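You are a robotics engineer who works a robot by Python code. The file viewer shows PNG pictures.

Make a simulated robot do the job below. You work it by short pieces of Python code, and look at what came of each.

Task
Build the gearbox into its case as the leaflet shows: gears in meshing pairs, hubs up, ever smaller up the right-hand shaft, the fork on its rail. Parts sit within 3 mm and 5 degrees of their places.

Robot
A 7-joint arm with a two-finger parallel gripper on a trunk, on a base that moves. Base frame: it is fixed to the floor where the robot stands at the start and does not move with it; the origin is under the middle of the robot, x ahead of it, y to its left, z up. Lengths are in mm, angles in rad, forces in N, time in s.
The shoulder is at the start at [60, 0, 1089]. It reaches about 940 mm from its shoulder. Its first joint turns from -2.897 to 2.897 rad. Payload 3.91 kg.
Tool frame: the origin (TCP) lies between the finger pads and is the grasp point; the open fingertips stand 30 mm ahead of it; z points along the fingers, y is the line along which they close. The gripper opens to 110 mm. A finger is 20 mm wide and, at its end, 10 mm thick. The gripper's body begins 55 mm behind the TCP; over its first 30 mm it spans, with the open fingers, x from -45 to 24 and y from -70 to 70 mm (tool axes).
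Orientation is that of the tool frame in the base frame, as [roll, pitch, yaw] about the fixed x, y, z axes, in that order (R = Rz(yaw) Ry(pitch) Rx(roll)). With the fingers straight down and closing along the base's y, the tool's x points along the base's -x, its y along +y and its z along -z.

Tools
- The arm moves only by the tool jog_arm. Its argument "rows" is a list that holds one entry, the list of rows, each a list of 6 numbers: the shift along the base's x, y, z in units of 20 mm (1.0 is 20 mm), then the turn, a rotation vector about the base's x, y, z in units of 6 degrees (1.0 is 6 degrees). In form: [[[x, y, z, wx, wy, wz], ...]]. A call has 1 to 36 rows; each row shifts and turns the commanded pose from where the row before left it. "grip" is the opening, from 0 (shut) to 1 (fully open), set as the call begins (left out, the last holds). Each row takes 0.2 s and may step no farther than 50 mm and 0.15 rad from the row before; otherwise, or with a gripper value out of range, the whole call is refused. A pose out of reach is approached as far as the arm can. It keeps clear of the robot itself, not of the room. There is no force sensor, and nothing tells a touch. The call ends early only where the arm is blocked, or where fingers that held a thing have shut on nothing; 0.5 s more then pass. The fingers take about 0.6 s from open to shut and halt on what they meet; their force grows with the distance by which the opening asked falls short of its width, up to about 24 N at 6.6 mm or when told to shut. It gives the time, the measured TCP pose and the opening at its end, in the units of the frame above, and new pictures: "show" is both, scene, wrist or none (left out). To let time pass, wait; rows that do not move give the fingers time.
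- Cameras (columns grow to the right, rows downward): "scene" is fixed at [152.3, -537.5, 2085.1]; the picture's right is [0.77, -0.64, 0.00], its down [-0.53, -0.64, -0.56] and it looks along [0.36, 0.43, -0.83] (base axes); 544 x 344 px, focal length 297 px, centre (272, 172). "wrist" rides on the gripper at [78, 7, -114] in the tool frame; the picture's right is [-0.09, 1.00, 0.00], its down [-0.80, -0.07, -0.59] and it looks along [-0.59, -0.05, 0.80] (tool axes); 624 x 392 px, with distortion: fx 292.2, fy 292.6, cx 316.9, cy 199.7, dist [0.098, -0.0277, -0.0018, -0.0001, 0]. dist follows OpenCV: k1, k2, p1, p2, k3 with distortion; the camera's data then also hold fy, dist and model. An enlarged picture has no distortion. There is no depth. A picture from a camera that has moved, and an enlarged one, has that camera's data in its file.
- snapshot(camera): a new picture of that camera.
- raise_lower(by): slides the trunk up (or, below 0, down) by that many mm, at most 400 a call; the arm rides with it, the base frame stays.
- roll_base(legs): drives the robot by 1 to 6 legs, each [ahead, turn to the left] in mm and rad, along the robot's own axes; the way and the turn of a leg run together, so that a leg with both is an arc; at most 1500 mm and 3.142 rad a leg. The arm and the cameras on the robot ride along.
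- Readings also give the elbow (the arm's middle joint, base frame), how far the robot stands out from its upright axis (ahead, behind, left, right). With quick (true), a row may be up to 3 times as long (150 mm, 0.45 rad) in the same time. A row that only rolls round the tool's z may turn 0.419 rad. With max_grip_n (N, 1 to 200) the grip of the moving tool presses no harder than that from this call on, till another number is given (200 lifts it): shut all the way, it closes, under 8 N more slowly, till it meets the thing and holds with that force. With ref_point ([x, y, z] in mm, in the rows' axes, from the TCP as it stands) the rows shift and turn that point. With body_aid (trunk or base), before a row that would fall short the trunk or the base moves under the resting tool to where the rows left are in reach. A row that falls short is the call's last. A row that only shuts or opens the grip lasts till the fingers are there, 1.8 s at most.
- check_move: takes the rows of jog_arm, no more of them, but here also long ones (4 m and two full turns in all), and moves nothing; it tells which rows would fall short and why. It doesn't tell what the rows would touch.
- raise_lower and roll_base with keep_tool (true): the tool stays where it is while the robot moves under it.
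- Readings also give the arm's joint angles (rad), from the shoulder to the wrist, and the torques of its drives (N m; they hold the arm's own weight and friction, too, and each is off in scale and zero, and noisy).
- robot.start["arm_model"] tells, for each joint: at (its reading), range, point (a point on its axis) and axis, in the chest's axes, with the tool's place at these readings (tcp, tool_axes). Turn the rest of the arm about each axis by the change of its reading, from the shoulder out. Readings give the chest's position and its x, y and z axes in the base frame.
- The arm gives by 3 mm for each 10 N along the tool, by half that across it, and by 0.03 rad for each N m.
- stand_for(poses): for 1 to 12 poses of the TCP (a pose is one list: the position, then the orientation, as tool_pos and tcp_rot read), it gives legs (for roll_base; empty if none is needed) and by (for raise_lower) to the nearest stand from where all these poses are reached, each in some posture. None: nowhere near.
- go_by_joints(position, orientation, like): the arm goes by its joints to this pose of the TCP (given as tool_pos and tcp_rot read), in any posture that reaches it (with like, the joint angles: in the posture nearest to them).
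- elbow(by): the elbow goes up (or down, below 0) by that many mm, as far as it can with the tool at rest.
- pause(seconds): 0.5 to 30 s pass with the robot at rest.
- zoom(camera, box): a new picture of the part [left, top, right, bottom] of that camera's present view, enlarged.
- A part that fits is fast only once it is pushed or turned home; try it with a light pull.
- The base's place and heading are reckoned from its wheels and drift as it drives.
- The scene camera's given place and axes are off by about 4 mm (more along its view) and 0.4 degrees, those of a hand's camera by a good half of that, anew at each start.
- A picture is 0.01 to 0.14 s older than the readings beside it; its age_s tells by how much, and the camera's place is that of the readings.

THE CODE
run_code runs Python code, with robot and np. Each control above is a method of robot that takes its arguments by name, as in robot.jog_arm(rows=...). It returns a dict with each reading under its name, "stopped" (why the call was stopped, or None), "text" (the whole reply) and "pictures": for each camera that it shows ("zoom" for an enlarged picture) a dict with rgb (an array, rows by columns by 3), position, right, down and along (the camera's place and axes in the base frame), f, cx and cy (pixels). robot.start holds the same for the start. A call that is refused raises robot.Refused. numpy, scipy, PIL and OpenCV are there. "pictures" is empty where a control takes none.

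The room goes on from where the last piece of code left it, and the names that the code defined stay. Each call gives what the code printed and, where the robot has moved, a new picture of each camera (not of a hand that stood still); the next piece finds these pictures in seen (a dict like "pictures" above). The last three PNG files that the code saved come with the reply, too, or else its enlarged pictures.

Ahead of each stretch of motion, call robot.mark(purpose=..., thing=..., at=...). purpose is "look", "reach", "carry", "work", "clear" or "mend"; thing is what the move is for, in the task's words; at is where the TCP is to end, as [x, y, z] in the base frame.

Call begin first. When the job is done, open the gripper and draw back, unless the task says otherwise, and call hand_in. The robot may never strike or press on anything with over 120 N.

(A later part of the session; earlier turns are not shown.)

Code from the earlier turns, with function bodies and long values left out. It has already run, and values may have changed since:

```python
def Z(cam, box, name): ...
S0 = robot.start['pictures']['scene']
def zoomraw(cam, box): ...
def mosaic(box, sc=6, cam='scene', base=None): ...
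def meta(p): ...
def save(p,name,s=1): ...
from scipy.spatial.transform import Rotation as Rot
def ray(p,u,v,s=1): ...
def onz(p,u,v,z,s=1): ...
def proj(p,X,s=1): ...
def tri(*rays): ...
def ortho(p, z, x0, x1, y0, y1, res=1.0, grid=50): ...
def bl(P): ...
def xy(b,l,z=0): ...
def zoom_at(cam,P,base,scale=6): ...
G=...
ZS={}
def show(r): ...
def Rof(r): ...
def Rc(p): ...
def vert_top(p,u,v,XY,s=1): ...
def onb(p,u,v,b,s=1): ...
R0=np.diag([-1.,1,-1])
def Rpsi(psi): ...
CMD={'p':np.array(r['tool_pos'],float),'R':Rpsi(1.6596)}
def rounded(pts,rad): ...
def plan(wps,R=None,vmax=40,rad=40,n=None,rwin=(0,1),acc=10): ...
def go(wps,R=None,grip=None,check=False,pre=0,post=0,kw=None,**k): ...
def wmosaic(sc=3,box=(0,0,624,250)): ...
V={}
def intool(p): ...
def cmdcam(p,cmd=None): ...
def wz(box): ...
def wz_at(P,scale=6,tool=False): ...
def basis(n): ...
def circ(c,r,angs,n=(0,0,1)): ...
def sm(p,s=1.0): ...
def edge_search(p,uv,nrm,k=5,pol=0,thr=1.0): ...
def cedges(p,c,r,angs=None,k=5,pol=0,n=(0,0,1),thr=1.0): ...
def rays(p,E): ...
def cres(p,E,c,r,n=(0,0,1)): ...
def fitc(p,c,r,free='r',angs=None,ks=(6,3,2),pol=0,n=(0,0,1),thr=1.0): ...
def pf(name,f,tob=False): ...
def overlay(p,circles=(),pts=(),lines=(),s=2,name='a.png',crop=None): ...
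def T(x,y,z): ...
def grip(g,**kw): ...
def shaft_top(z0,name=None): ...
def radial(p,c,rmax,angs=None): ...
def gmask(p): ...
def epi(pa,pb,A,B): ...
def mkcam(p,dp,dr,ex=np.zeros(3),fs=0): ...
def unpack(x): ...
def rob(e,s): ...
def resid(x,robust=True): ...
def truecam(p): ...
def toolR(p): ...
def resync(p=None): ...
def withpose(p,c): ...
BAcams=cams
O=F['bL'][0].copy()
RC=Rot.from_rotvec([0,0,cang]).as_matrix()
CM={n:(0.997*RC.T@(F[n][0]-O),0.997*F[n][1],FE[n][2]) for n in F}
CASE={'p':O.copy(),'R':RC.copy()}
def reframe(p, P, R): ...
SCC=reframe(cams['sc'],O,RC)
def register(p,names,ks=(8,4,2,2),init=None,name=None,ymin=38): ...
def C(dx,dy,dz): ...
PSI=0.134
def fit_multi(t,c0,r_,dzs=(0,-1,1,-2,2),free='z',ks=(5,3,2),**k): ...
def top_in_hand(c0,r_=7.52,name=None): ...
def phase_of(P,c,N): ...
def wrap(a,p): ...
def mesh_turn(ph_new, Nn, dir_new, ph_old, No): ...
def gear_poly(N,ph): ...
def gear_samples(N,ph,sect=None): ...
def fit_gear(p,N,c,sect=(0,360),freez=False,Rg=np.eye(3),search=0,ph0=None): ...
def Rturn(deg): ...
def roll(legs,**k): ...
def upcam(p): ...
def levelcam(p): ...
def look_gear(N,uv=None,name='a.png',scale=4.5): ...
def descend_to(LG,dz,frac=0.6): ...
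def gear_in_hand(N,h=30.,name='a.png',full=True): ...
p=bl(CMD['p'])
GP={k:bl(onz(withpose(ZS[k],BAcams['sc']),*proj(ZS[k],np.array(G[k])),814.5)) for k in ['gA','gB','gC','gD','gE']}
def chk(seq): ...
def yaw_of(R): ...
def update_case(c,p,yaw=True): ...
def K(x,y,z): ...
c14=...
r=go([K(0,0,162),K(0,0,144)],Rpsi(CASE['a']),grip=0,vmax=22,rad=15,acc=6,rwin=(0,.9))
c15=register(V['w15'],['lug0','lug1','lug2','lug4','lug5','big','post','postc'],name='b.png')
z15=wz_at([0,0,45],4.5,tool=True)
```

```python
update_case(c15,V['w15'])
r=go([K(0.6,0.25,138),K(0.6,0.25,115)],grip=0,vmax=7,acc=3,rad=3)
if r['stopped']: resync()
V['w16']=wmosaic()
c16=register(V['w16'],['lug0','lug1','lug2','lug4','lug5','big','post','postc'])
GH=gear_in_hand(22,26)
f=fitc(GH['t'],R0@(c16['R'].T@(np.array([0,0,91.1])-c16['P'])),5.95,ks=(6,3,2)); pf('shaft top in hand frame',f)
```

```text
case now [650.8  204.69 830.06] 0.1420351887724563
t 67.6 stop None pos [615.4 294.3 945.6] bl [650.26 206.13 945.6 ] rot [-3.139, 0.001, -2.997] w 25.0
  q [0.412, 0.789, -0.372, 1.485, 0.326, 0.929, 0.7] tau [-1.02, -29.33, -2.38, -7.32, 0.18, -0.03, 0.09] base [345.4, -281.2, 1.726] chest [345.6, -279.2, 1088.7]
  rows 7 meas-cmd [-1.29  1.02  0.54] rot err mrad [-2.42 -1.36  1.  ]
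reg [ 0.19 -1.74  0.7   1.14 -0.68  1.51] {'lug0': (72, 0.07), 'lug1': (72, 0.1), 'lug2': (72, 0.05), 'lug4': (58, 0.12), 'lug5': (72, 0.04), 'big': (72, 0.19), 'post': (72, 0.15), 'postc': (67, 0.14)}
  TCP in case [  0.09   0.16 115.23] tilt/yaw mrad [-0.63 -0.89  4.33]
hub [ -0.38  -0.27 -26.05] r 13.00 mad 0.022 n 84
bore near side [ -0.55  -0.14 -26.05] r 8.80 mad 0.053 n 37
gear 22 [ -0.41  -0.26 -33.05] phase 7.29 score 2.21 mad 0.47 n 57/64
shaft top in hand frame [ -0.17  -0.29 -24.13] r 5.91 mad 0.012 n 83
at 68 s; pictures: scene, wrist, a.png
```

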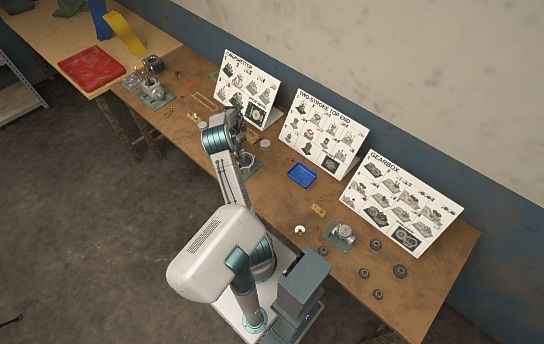

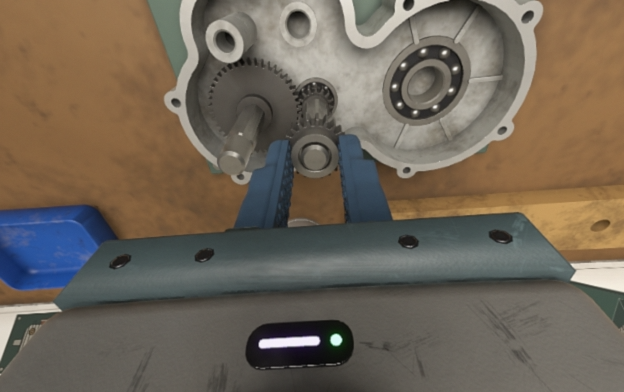

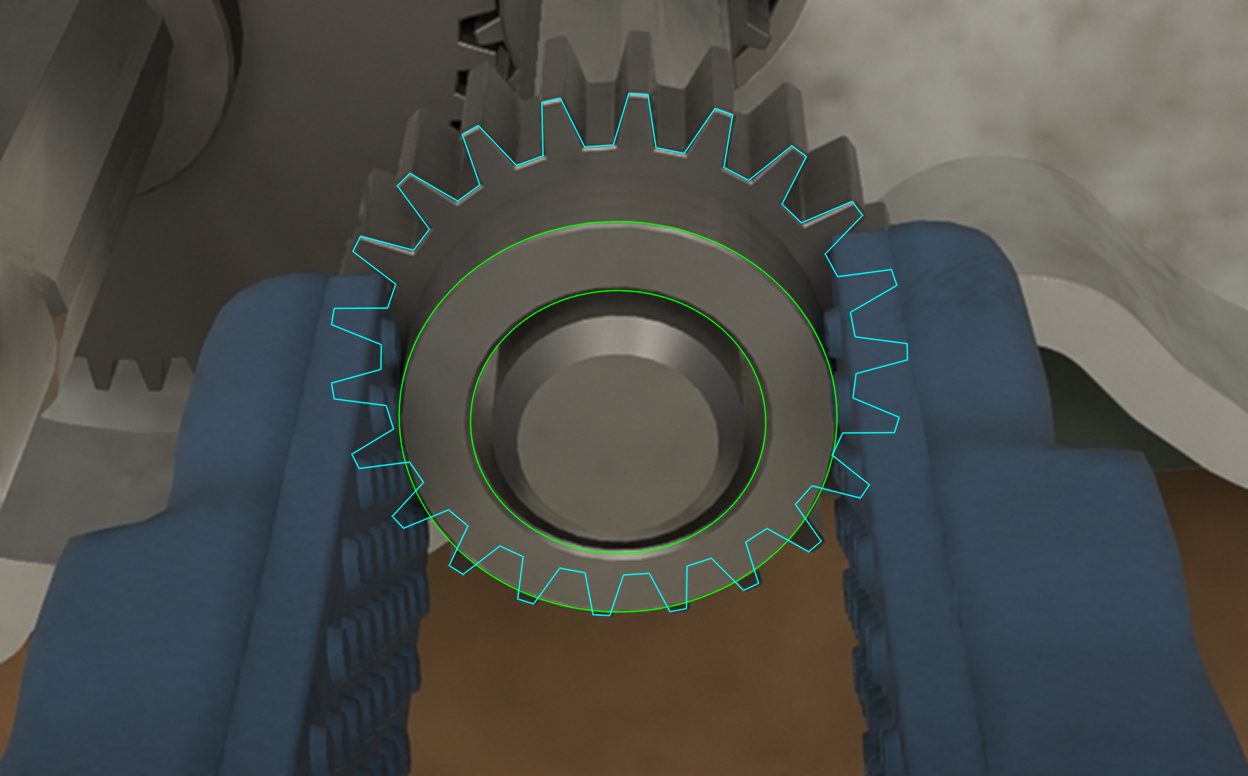

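```python
r=go([C(0.35,0,-3),C(0.45,0,-56.5)],grip=0,vmax=9,acc=3,rad=2)
if r['stopped']: resync()
V['w17']=wmosaic()
c17=register(V['w17'],['lug0','lug1','lug2','lug5','lug8','big','post','postc'],name='b.png')
z17=wz_at([0,0,32],4.5,tool=True); c=withpose(z17,c17)
g=fit_gear(c,22,[0,0,28],(115,245),search=.5)
f=fitc(c,[0,0,34.7],13,free='',angs=np.r_[110:251:3]); pf('hub',f)
overlay(c,[(f['c'],13)],[],[g['line']])
```

```text
t 69.7 stop None pos [617.3 296.  891. ] bl [652.38 207.55 891.  ] rot [-3.141, 0.001, -2.995] w 25.0
  q [0.431, 0.876, -0.344, 1.496, 0.356, 0.833, 0.677] tau [-0.64, -26.16, -2.07, -5.13, 0.09, -0.48, 0.12] base [345.4, -281.2, 1.726] chest [345.3, -279.7, 1088.8]
  rows 10 meas-cmd [0.17 2.66 2.44] rot err mrad [-0.44 -1.08  3.  ]
reg [-0.83 -0.58 -0.04 -0.17  1.18  0.95] {'lug0': (72, 0.11), 'lug1': (72, 0.08), 'lug2': (72, 0.08), 'lug5': (72, 0.05), 'lug8': (66, 0.64), 'big': (72, 0.33), 'post': (71, 0.31), 'postc': (59, 0.13)}
  TCP in case [ 0.93  0.01 60.46] tilt/yaw mrad [-0.97  0.68  4.55]
gear 22 [ 0.24 -0.24 28.  ] phase 7.66 score 2.43 mad 0.28 n 63/64
hub [ 0.44 -0.28 34.7 ] r 13.00 mad 0.017 n 47
at 70 s; pictures: scene, wrist, b.png, a.png
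```

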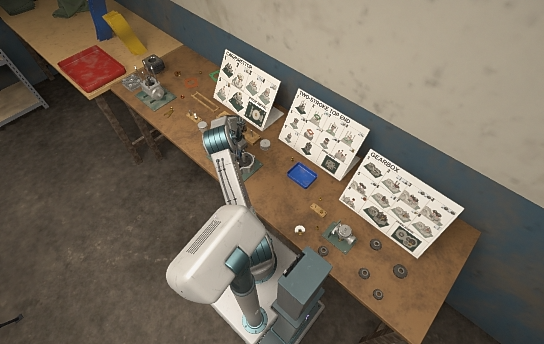

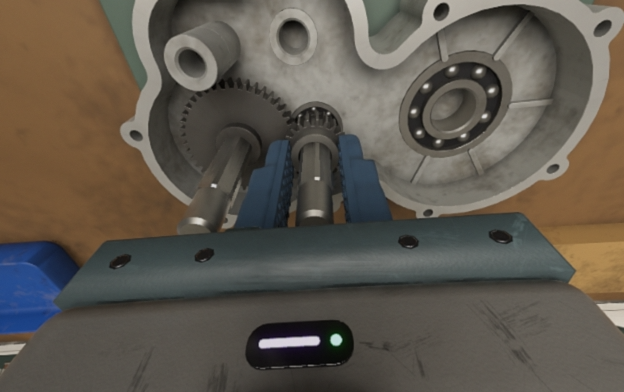

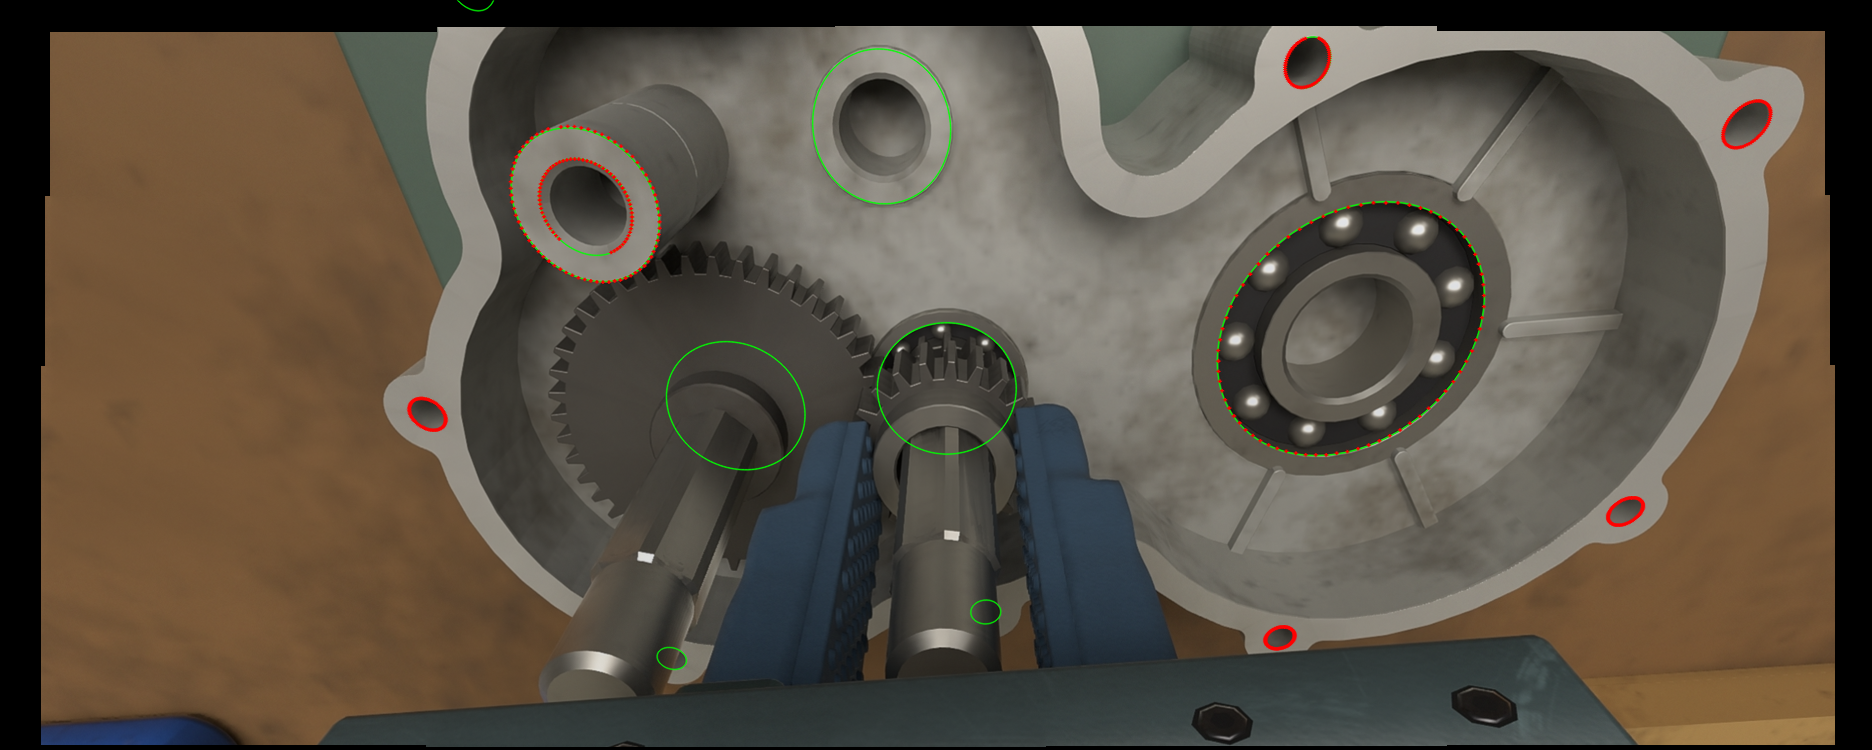

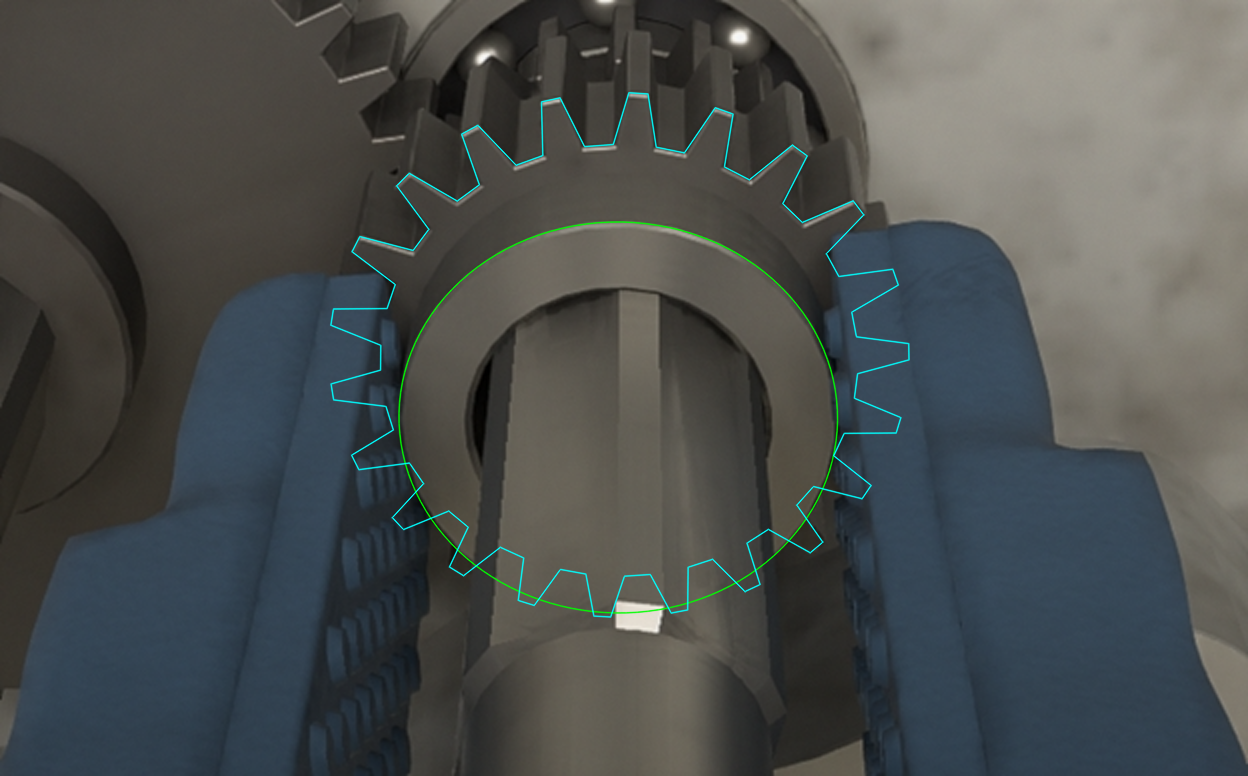

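```python
PH={22:g['ph']}
CM['lug8']=(fitc(c17,CM['lug8'][0],3.15,pol=1,ks=(2,2),angs=np.r_[-120:121:4])['c'],CM['lug8'][1],1)
def now(Pbl): 
    P=K(*(RC.T@(xy(*Pbl)-O))); P[2]=Pbl[2]; return P
def release_and_reach(target,thing,prev,g=0.3,zup=160,R=None,via=()):
    p=CMD['p'].copy(); top=K(0,0,zup)[2]
    robot.mark(purpose='clear',thing=prev,at=[p[0],p[1],p[2]])
    grip(g)
    robot.mark(purpose='reach',thing=thing,at=[target[0],target[1],839])
    r=go([[p[0],p[1],top]]+list(via)+[[target[0],target[1],top-5],[target[0],target[1],895]],Rpsi(CASE['a']) if R is None else R,vmax=46,acc=9,rad=[32]+[80]*len(via)+[70],rwin=(0.15,0.85))
    if r['stopped']: resync()
    return r
r=release_and_reach(now(GP['gE']),'largest gear','smallest gear')
LG=look_gear(38,scale=3.6)
```

```text
t 70.7 stop None pos [616.7 296.  887.6] bl [651.78 207.63 887.6 ] rot [3.141, 0.0, -3.002] w 33.3
  q [0.431, 0.878, -0.344, 1.497, 0.36, 0.827, 0.684] tau [-0.53, -28.66, -2.78, -6.69, 0.12, -0.06, 0.11] base [345.4, -281.2, 1.726] chest [345.5, -279.3, 1088.7]
  meas-cmd [-0.43  2.66 -0.96] rot err mrad [ 0.59  0.08 -4.  ]
t 76.9 stop None pos [ 802.7 -611.7  895.7] bl [ 710.13 -717.09  895.7 ] rot [3.141, -0.001, -3.005] w 33.3
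  q [2.131, 0.946, -0.487, 1.389, 0.494, 0.929, -1.155] tau [-0.45, -30.61, -4.01, -6.5, 0.2, 0.0, 0.08] base [345.4, -281.2, 1.726] chest [345.6, -279.5, 1088.7]
  rows 29 meas-cmd [-0.88  0.58  0.7 ] rot err mrad [ 0.45  1.07 -5.44]
hub [ -0.57   4.16 -80.5 ] r 12.87 mad 0.022 n 90
bore [ -0.74   4.21 -80.5 ] r 8.77 mad 0.045 n 81
gear 38 [ -0.54   4.18 -87.5 ] phase 7.22 score 2.39 mad 0.24 n 214/219
gear 38 [ -0.55   4.18 -87.49] phase 7.22 score 2.40 mad 0.24 n 214/219
at 77 s; pictures: scene, wrist, a.png
```

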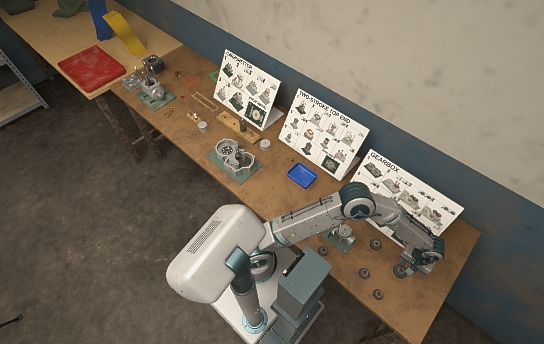

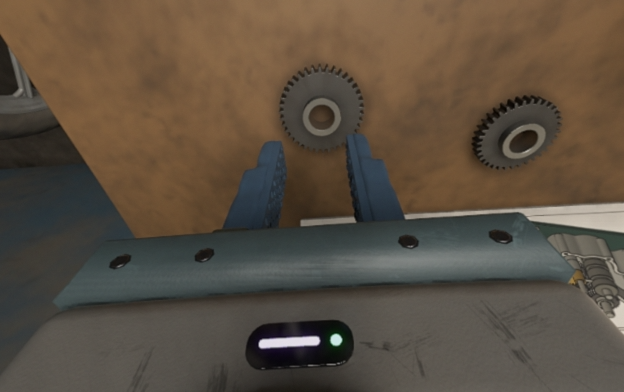

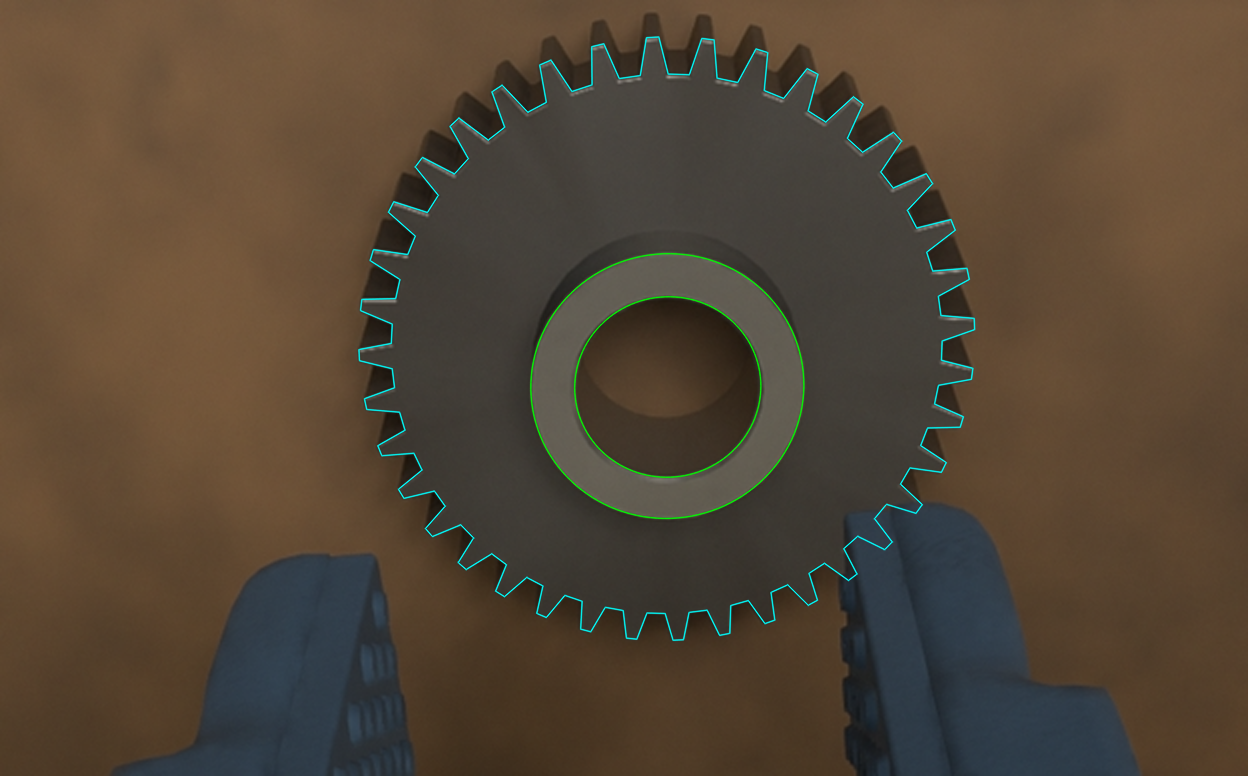

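```python
def scene_case(circles=(),lines=(),name='b.png'):
    s_=withpose(zoom_at('scene',xy(630,180,870),S0),SCC); overlay(s_,circles,[],lines,s=6,name=name,crop=(170,70,390,270)); return s_
scene_case([([0,0,35],13),([0,0,18],17.8),([0,-45,18],13)])
r=descend_to(LG,55.9)
r=grip(0)
GH=gear_in_hand(38,25)
g2=fit_gear(GH['t'],38,GH['g']['c'],(80,280),freez=True,ph0=GH['g']['ph'])
```

```text
t 78.3 stop None pos [ 802.6 -607.2  840.2] bl [ 710.66 -712.62  840.2 ] rot [-3.141, -0.001, -3.003] w 33.0
  q [2.147, 1.028, -0.447, 1.4, 0.524, 0.834, -1.171] tau [-0.32, -29.88, -3.67, -6.17, 0.2, -0.29, 0.13] base [345.4, -281.2, 1.726] chest [345.5, -279.2, 1088.7]
  rows 6 meas-cmd [0.18 0.79 1.1 ] rot err mrad [-0.96  0.83 -3.44]
t 78.8 stop None pos [ 802.7 -607.3  840.3] bl [ 710.74 -712.73  840.3 ] rot [-3.141, -0.001, -3.003] w 25.4
  q [2.147, 1.026, -0.447, 1.4, 0.524, 0.834, -1.171] tau [-0.18, -29.49, -3.85, -6.14, 0.11, 0.33, 0.09] base [345.4, -281.2, 1.726] chest [345.6, -279.4, 1088.7]
  meas-cmd [0.28 0.69 1.2 ] rot err mrad [-0.96  0.83 -3.44]
hub [ -0.19  -0.22 -25.82] r 13.00 mad 0.024 n 84
bore near side [ -0.39  -0.2  -25.82] r 8.80 mad 0.038 n 41
gear 38 [ -0.26  -0.21 -32.82] phase 7.20 score 2.65 mad 0.18 n 106/109
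gear 38 [ -0.62  -0.17 -31.92] phase 7.19 score 2.47 mad 0.25 n 165/169
at 79 s; pictures: scene, wrist, b.png, a.png
```

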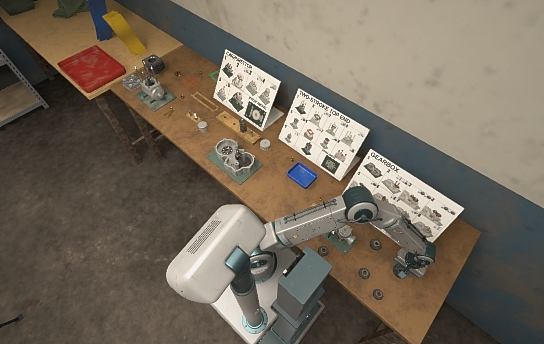

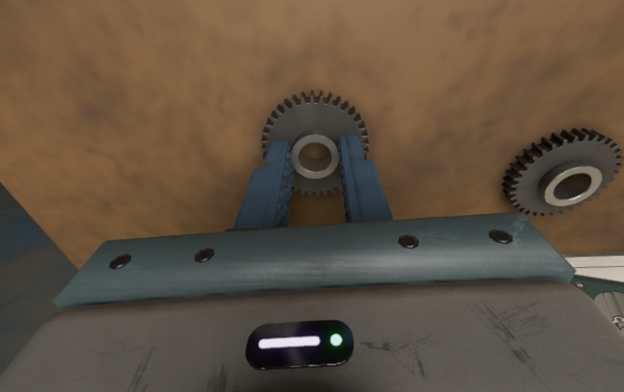

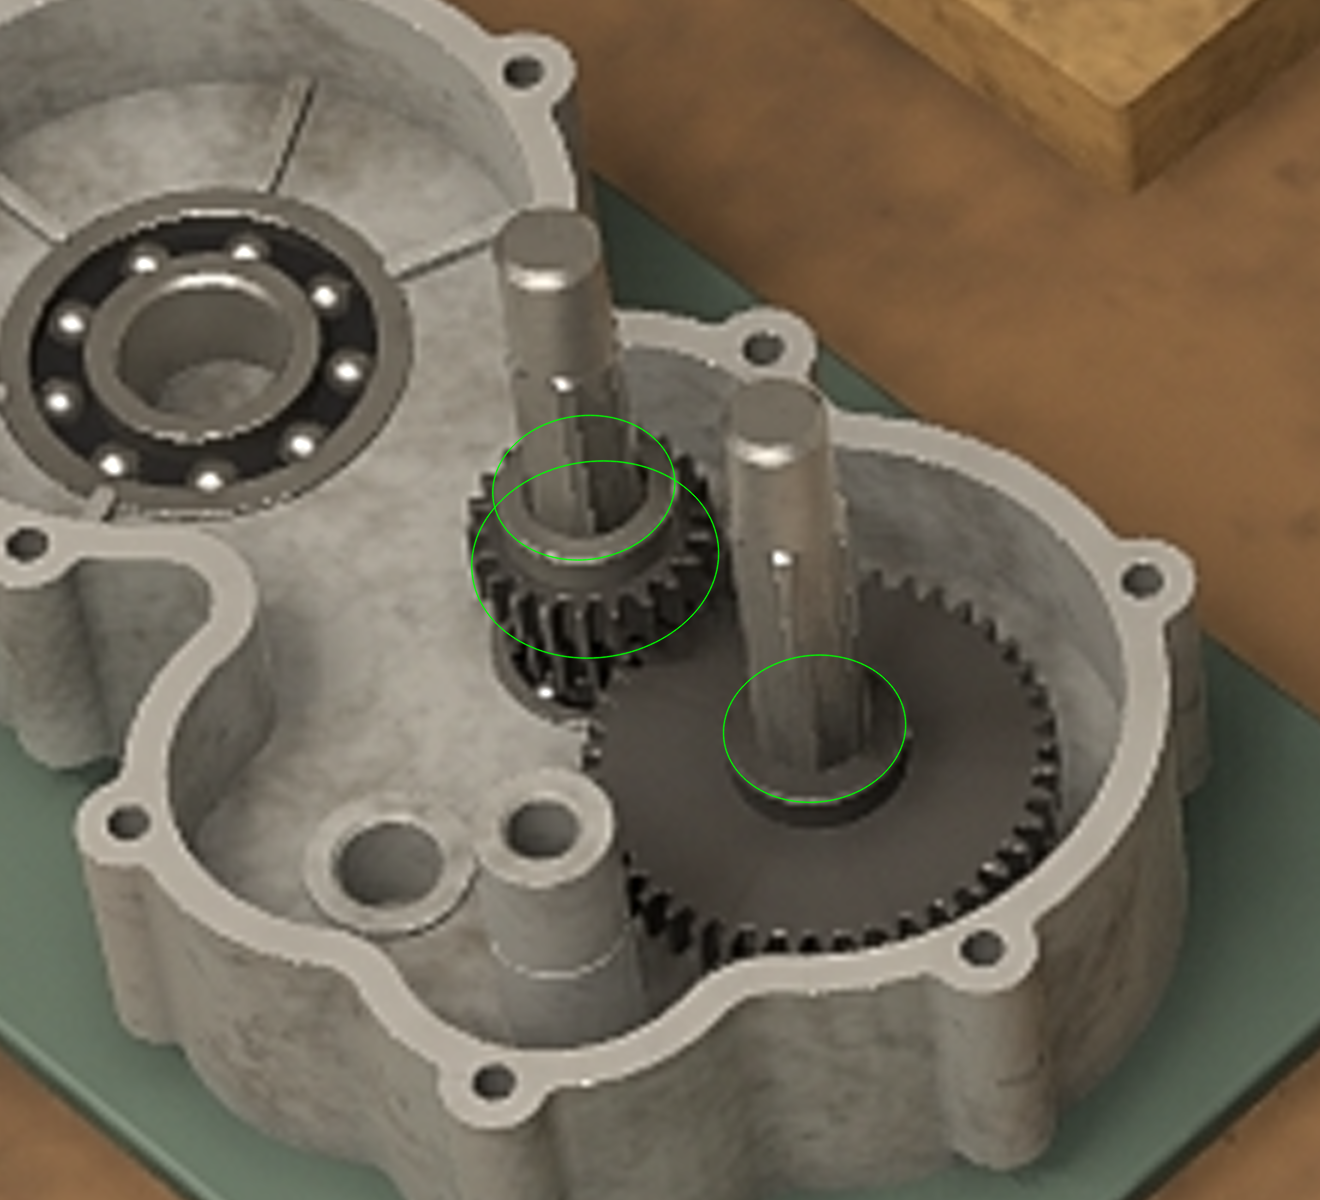

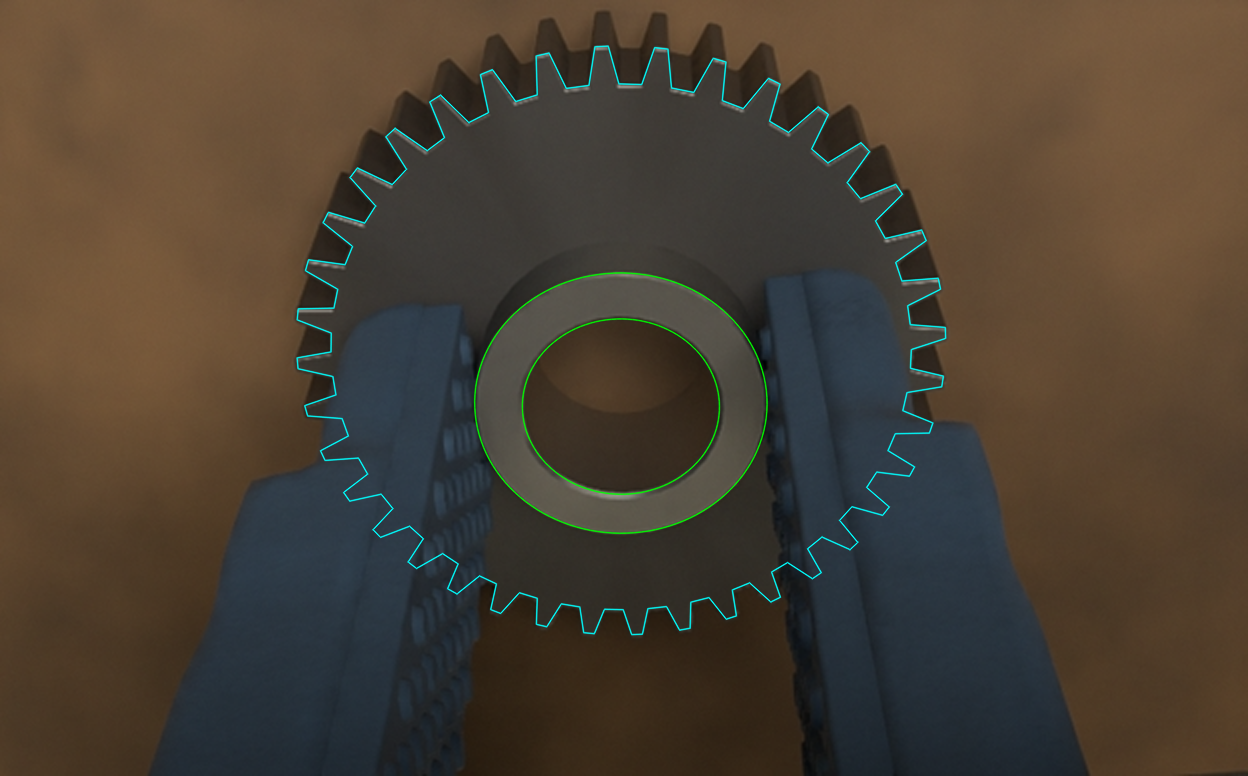

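```python
SH={'L':np.array([0.,0]),'R':np.array([-0.1,-45.1])}
FEATS={'L':['lug0','lug1','lug2','lug4','lug5','big','post','postc'],'R':['lug0','lug1','lug2','lug5','big','post','postc']}
def carry_gear(GH,side,thing,level,turn=0,feats=None):
    s=SH[side]; p=CMD['p'].copy(); top=K(0,0,162)[2]
    robot.mark(purpose='carry',thing=thing,at=K(s[0],s[1],43.5+17*level).tolist())
    R=Rpsi(CASE['a']+np.radians(turn))
    r=go([[p[0],p[1],top],K(s[0]+.5,s[1]+.2,162),K(s[0]+.5,s[1]+.2,143)],R,grip=0,vmax=42,acc=7,rad=[90,17],rwin=(0.15,.85))
    if r['stopped']: resync(); return None
    return look_case(feats or FEATS[side])
def look_case(feats,name='b.png',upd=True):
    k='w%d'%(len(V)+1); V[k]=wmosaic(); c=register(V[k],feats,name=name)
    if upd: update_case(c,V[k],yaw=False)
    return c
turn=mesh_turn(GH['g']['ph'],38,90,PH[22]-0.2,22); print('turn',turn)
c=carry_gear(GH,'R','largest gear',1,turn)
GH=gear_in_hand(38,25.5)
zm=withpose(wz_at(K(0,0,45),4),c); gm=fit_gear(zm,22,[0,0,28],(100,280),search=.5)
fl=fitc(c,[0,0,91.1],5.95,free=''); pf('L top',fl)
overlay(zm,[],[],[gm['line']],name='c.png')
print('turn left',mesh_turn(GH['g']['ph']+np.degrees(yaw_of(c['R'])),38,90,gm['ph'],22))
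```

```text
turn 2.6873755782207738
t 85.2 stop None pos [622.5 250.9 973.8] bl [651.28 162.16 973.8 ] rot [3.135, -0.004, -2.958] w 25.4
  q [0.443, 0.667, -0.372, 1.62, 0.298, 0.909, 0.611] tau [-0.8, -28.04, -2.36, -7.66, 0.12, 0.01, 0.09] base [345.4, -281.2, 1.726] chest [345.7, -279.1, 1088.6]
  rows 30 meas-cmd [-0.38  2.35  0.74] rot err mrad [ 5.74  5.15 -5.36]
reg [-0.97 -1.4   0.34 -0.99  0.12  0.2 ] {'lug0': (72, 0.09), 'lug1': (72, 0.08), 'lug2': (72, 0.08), 'lug5': (72, 0.05), 'big': (72, 0.23), 'post': (72, 0.26), 'postc': (72, 0.18)}
  TCP in case [  0.78 -44.49 143.47] tilt/yaw mrad [ 5.13  3.83 45.09]
case now [650.42 204.27 829.59] 0.1420351887724563
hub [ -0.36  -0.22 -25.44] r 13.00 mad 0.035 n 84
bore near side [ -0.52  -0.03 -25.44] r 8.80 mad 0.034 n 33
gear 38 [ -0.4   -0.26 -32.44] phase 7.15 score 2.17 mad 0.27 n 101/109
gear 22 [-0.13 -0.36 28.  ] phase 8.13 score 2.52 mad 0.31 n 85/88
L top [-0.02 -0.16 91.1 ] r 5.95 mad 0.027 n 66
turn left -0.2243786450543226
at 85 s; pictures: scene, wrist, b.png, a.png, c.png
```

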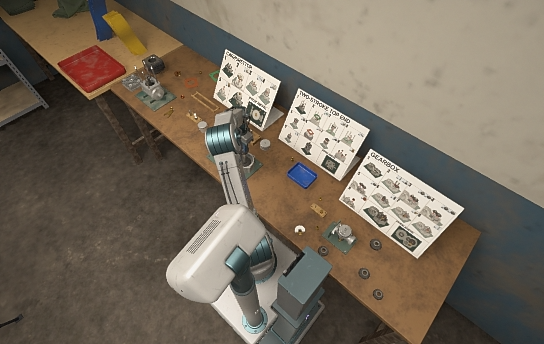

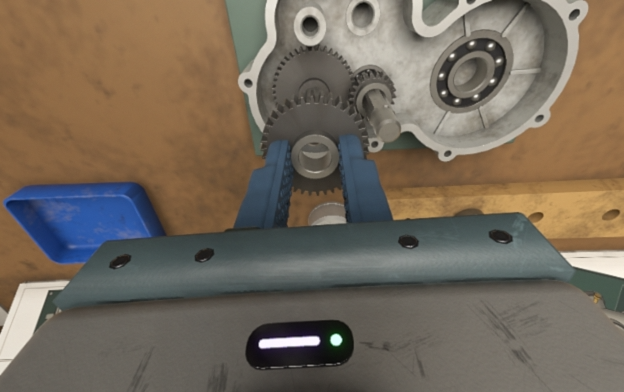

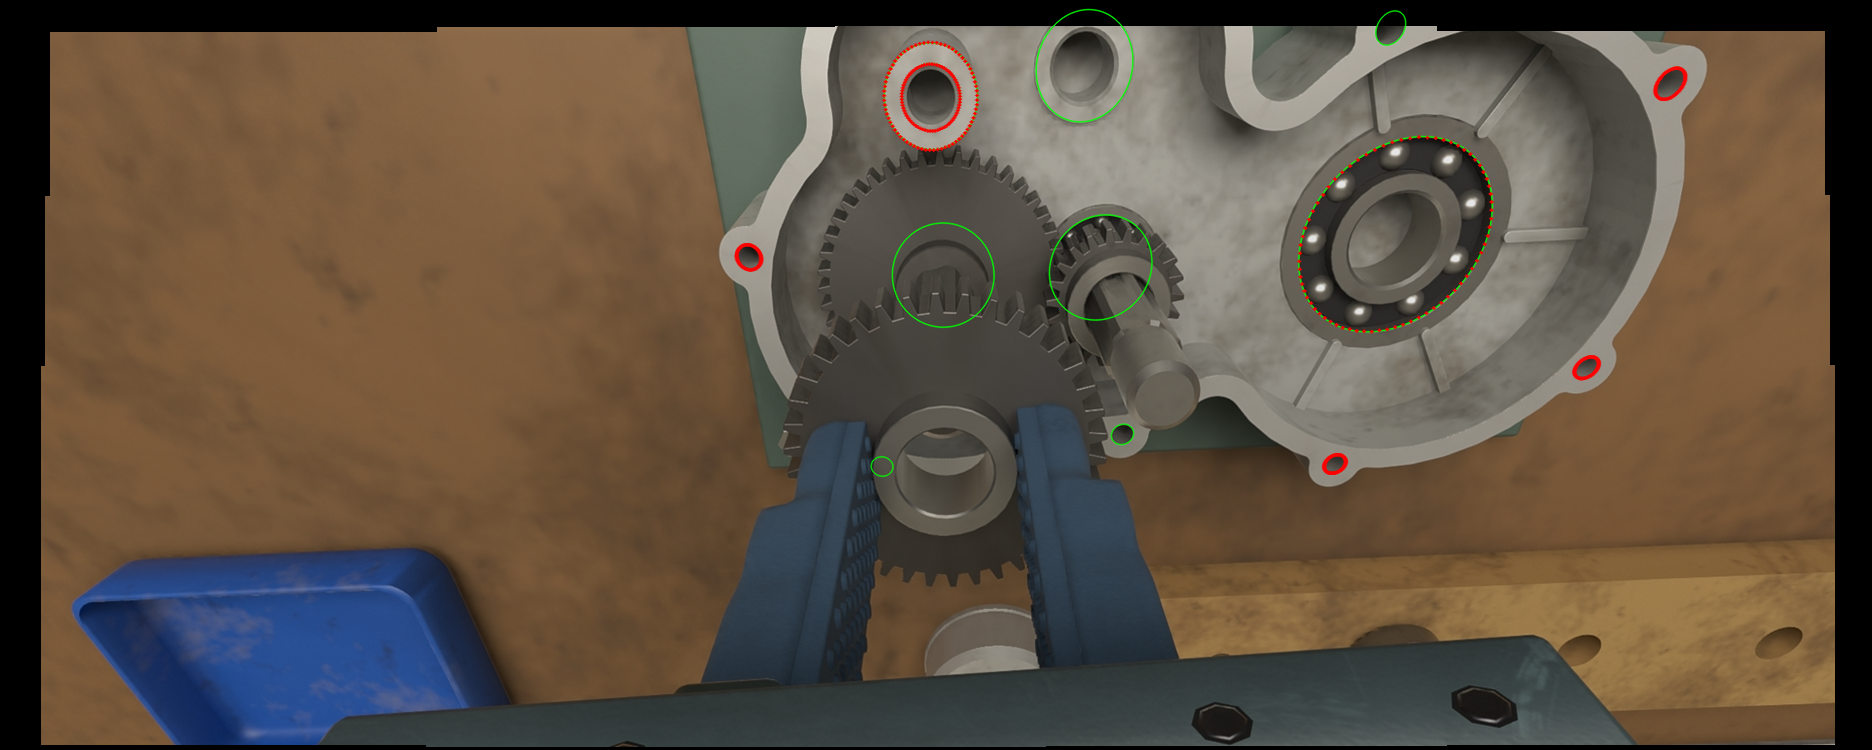

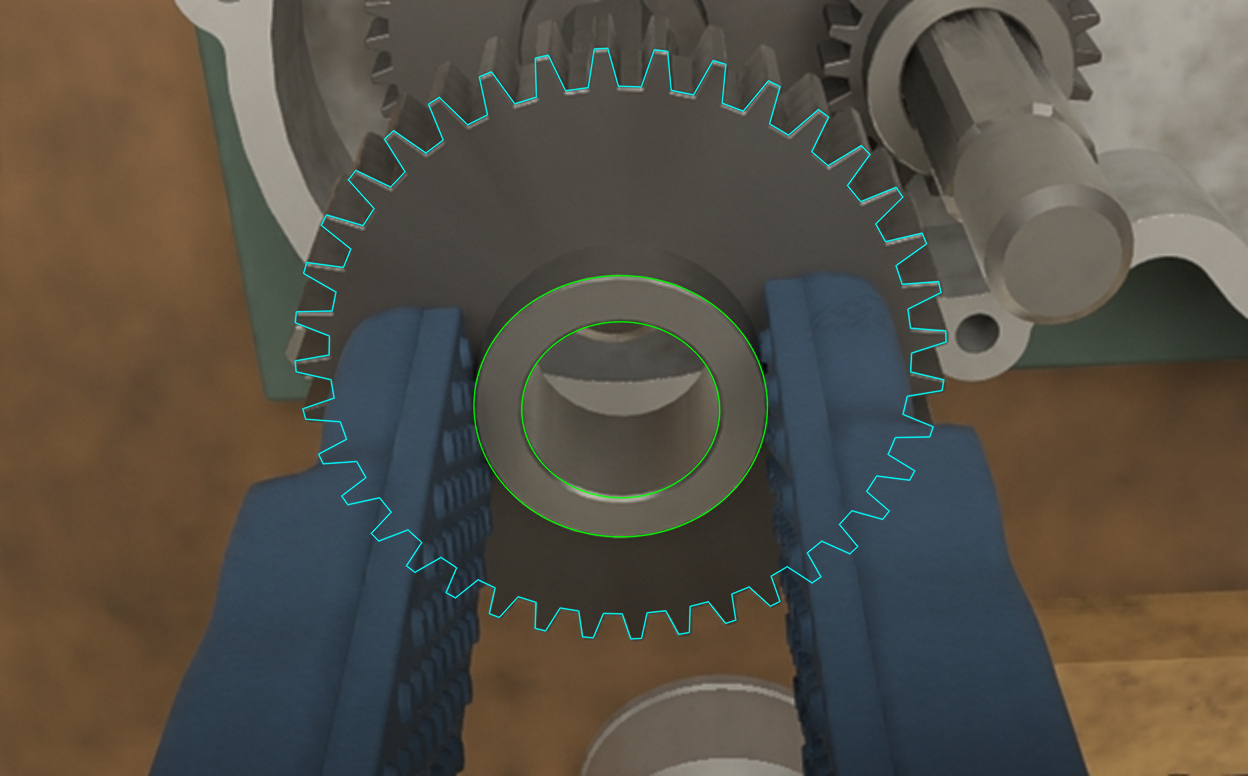

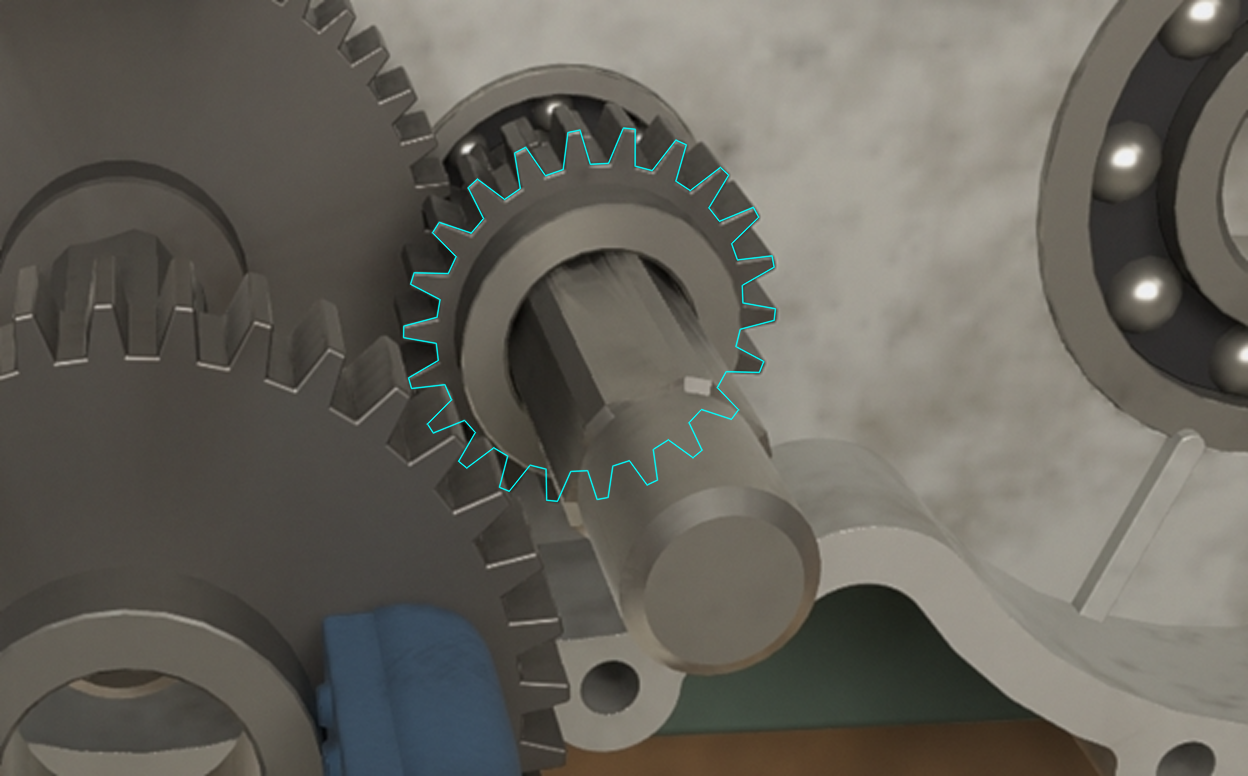

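```python
def thread(c,GH,side,level,turn=0,gc=None):
    s=SH[side]; gc=GH['hub']['c'] if gc is None else gc
    q=np.array([gc[0]-0.15,gc[1],-34.]); gw=c['P']+c['R']@(R0@q)
    d=np.array([s[0]-gw[0],s[1]-gw[1]]); zf=43.4+17*level-1.2; print('shift',d)
    assert np.abs(d).max()<4
    dz=zf-c['P'][2]
    r=go([C(d[0],d[1],-6),C(d[0],d[1],dz)],Rturn(turn),grip=0,vmax=9,acc=3,rad=3,rwin=(0,.3))
    if r['stopped']: resync()
    return r
def check_pair(c,NL,NR,level,name='a.png'):
    zz=11+17*level; zm=withpose(wz_at(K(-5,-27,zz),2.4),c); L=[]
    for N,s in ((NL,SH['L']),(NR,SH['R'])):
        if N:
            g=fit_gear(zm,N,[s[0],s[1],zz],(115,245),search=.5); PH[(N,s[1]<-1)]=g['ph']; L.append(g['line'])
    overlay(zm,[],[],L,name=name,s=2.5)
r=thread(c,GH,'R',1,-0.22)
c=look_case(['lug1','lug2','lug5','lug8','big','post','postc'],name=None,upd=False)
check_pair(c,22,38,1)
```

```text
shift [-0.24 -0.54]
t 88.0 stop None pos [623.2 249.5 890.7] bl [651.77 160.68 890.7 ] rot [3.136, -0.004, -2.963] w 25.4
  q [0.475, 0.798, -0.326, 1.653, 0.353, 0.749, 0.576] tau [-0.81, -26.1, -2.67, -6.87, 0.14, -0.28, 0.15] base [345.4, -281.2, 1.726] chest [345.5, -279.3, 1088.7]
  rows 13 meas-cmd [0.48 1.52 1.91] rot err mrad [ 4.78  4.95 -6.52]
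reg [-0.25 -1.25  0.22  0.12  1.92  0.2 ] {'lug1': (29, 0.09), 'lug2': (39, 0.14), 'lug5': (72, 0.08), 'lug8': (60, 0.08), 'big': (69, 0.33), 'post': (72, 0.3), 'postc': (64, 0.12)}
  TCP in case [  0.61 -45.09  60.46] tilt/yaw mrad [ 3.49  4.61 36.76]
gear 22 [-0.21 -0.35 28.  ] phase 8.11 score 2.48 mad 0.22 n 60/63
gear 38 [  0.08 -45.24  28.  ] phase -0.20 score 2.74 mad 0.16 n 110/110
at 88 s; pictures: scene, wrist, a.png
```

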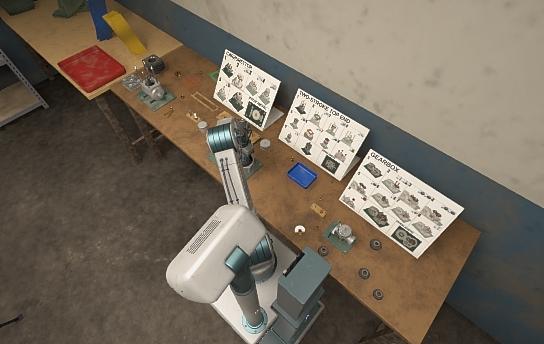

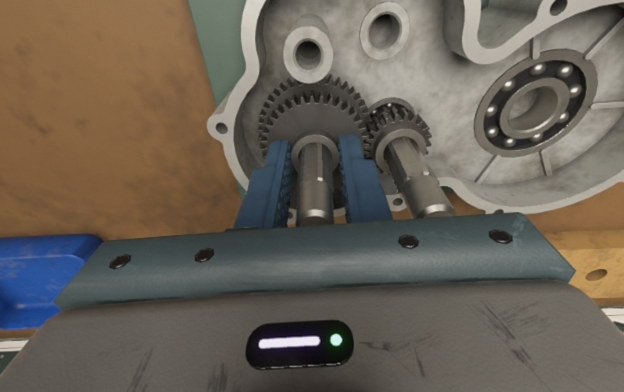

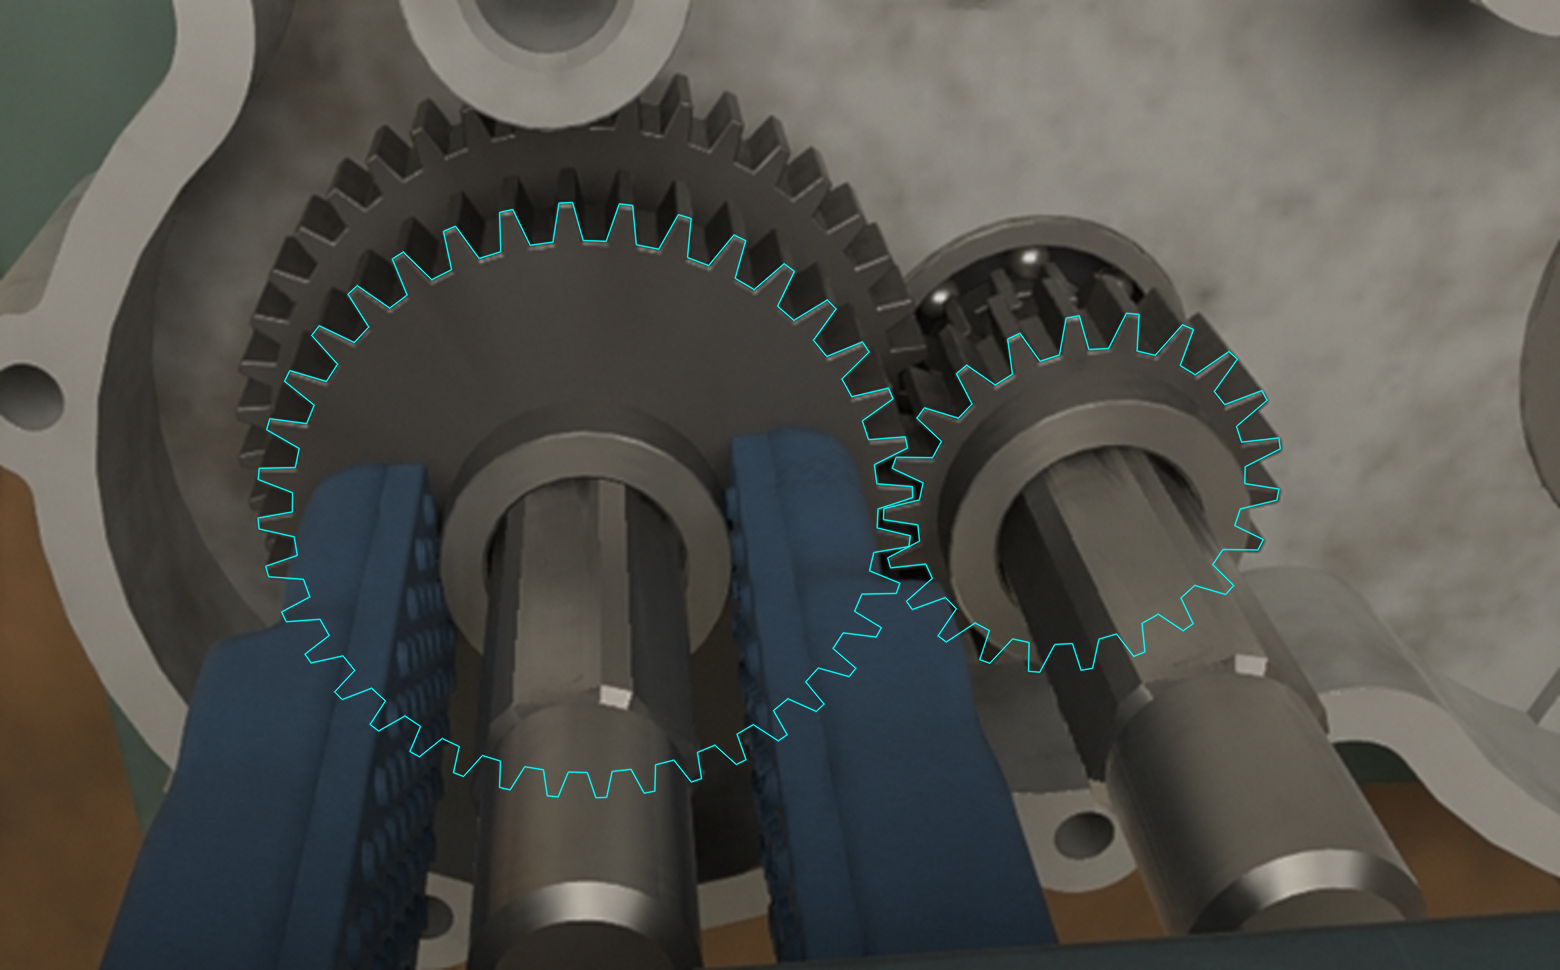

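```python
OFF=xy(0,4.5,0)
r=release_and_reach(now(GP['gC'])+OFF,'second gear for the left-hand shaft','largest gear',via=[xy(645,-330,988)])
LG=look_gear(26,scale=4)
```

```text
t 88.6 stop None pos [623.4 249.4 890.6] bl [651.96 160.55 890.6 ] rot [3.137, -0.002, -2.963] w 33.5
  q [0.473, 0.799, -0.328, 1.651, 0.351, 0.749, 0.579] tau [-0.8, -25.35, -2.17, -5.71, 0.14, -0.07, 0.08] base [345.4, -281.2, 1.726] chest [345.4, -279.4, 1088.6]
  meas-cmd [0.68 1.42 1.81] rot err mrad [ 4.16  2.8  -6.51]
t 94.5 stop None pos [ 654.2 -607.   897.3] bl [ 563.72 -691.84  897.3 ] rot [3.141, -0.002, -3.004] w 33.5
  q [2.197, 0.745, -0.545, 1.845, 0.565, 0.714, -1.477] tau [-0.59, -25.63, -3.72, -5.37, 0.17, -0.08, 0.1] base [345.4, -281.2, 1.726] chest [345.5, -279.5, 1088.6]
  rows 28 meas-cmd [-1.84  1.1   2.3 ] rot err mrad [ 0.31  2.06 -4.44]
hub [  1.07  -1.05 -80.5 ] r 12.78 mad 0.031 n 90
bore [  1.12  -1.08 -80.5 ] r 9.00 mad 0.012 n 72
gear 26 [  1.09  -1.04 -87.5 ] phase 1.86 score 2.53 mad 0.34 n 151/152
gear 26 [  1.43  -1.07 -88.41] phase 1.88 score 2.55 mad 0.23 n 150/152
at 95 s; pictures: scene, wrist, a.png
```

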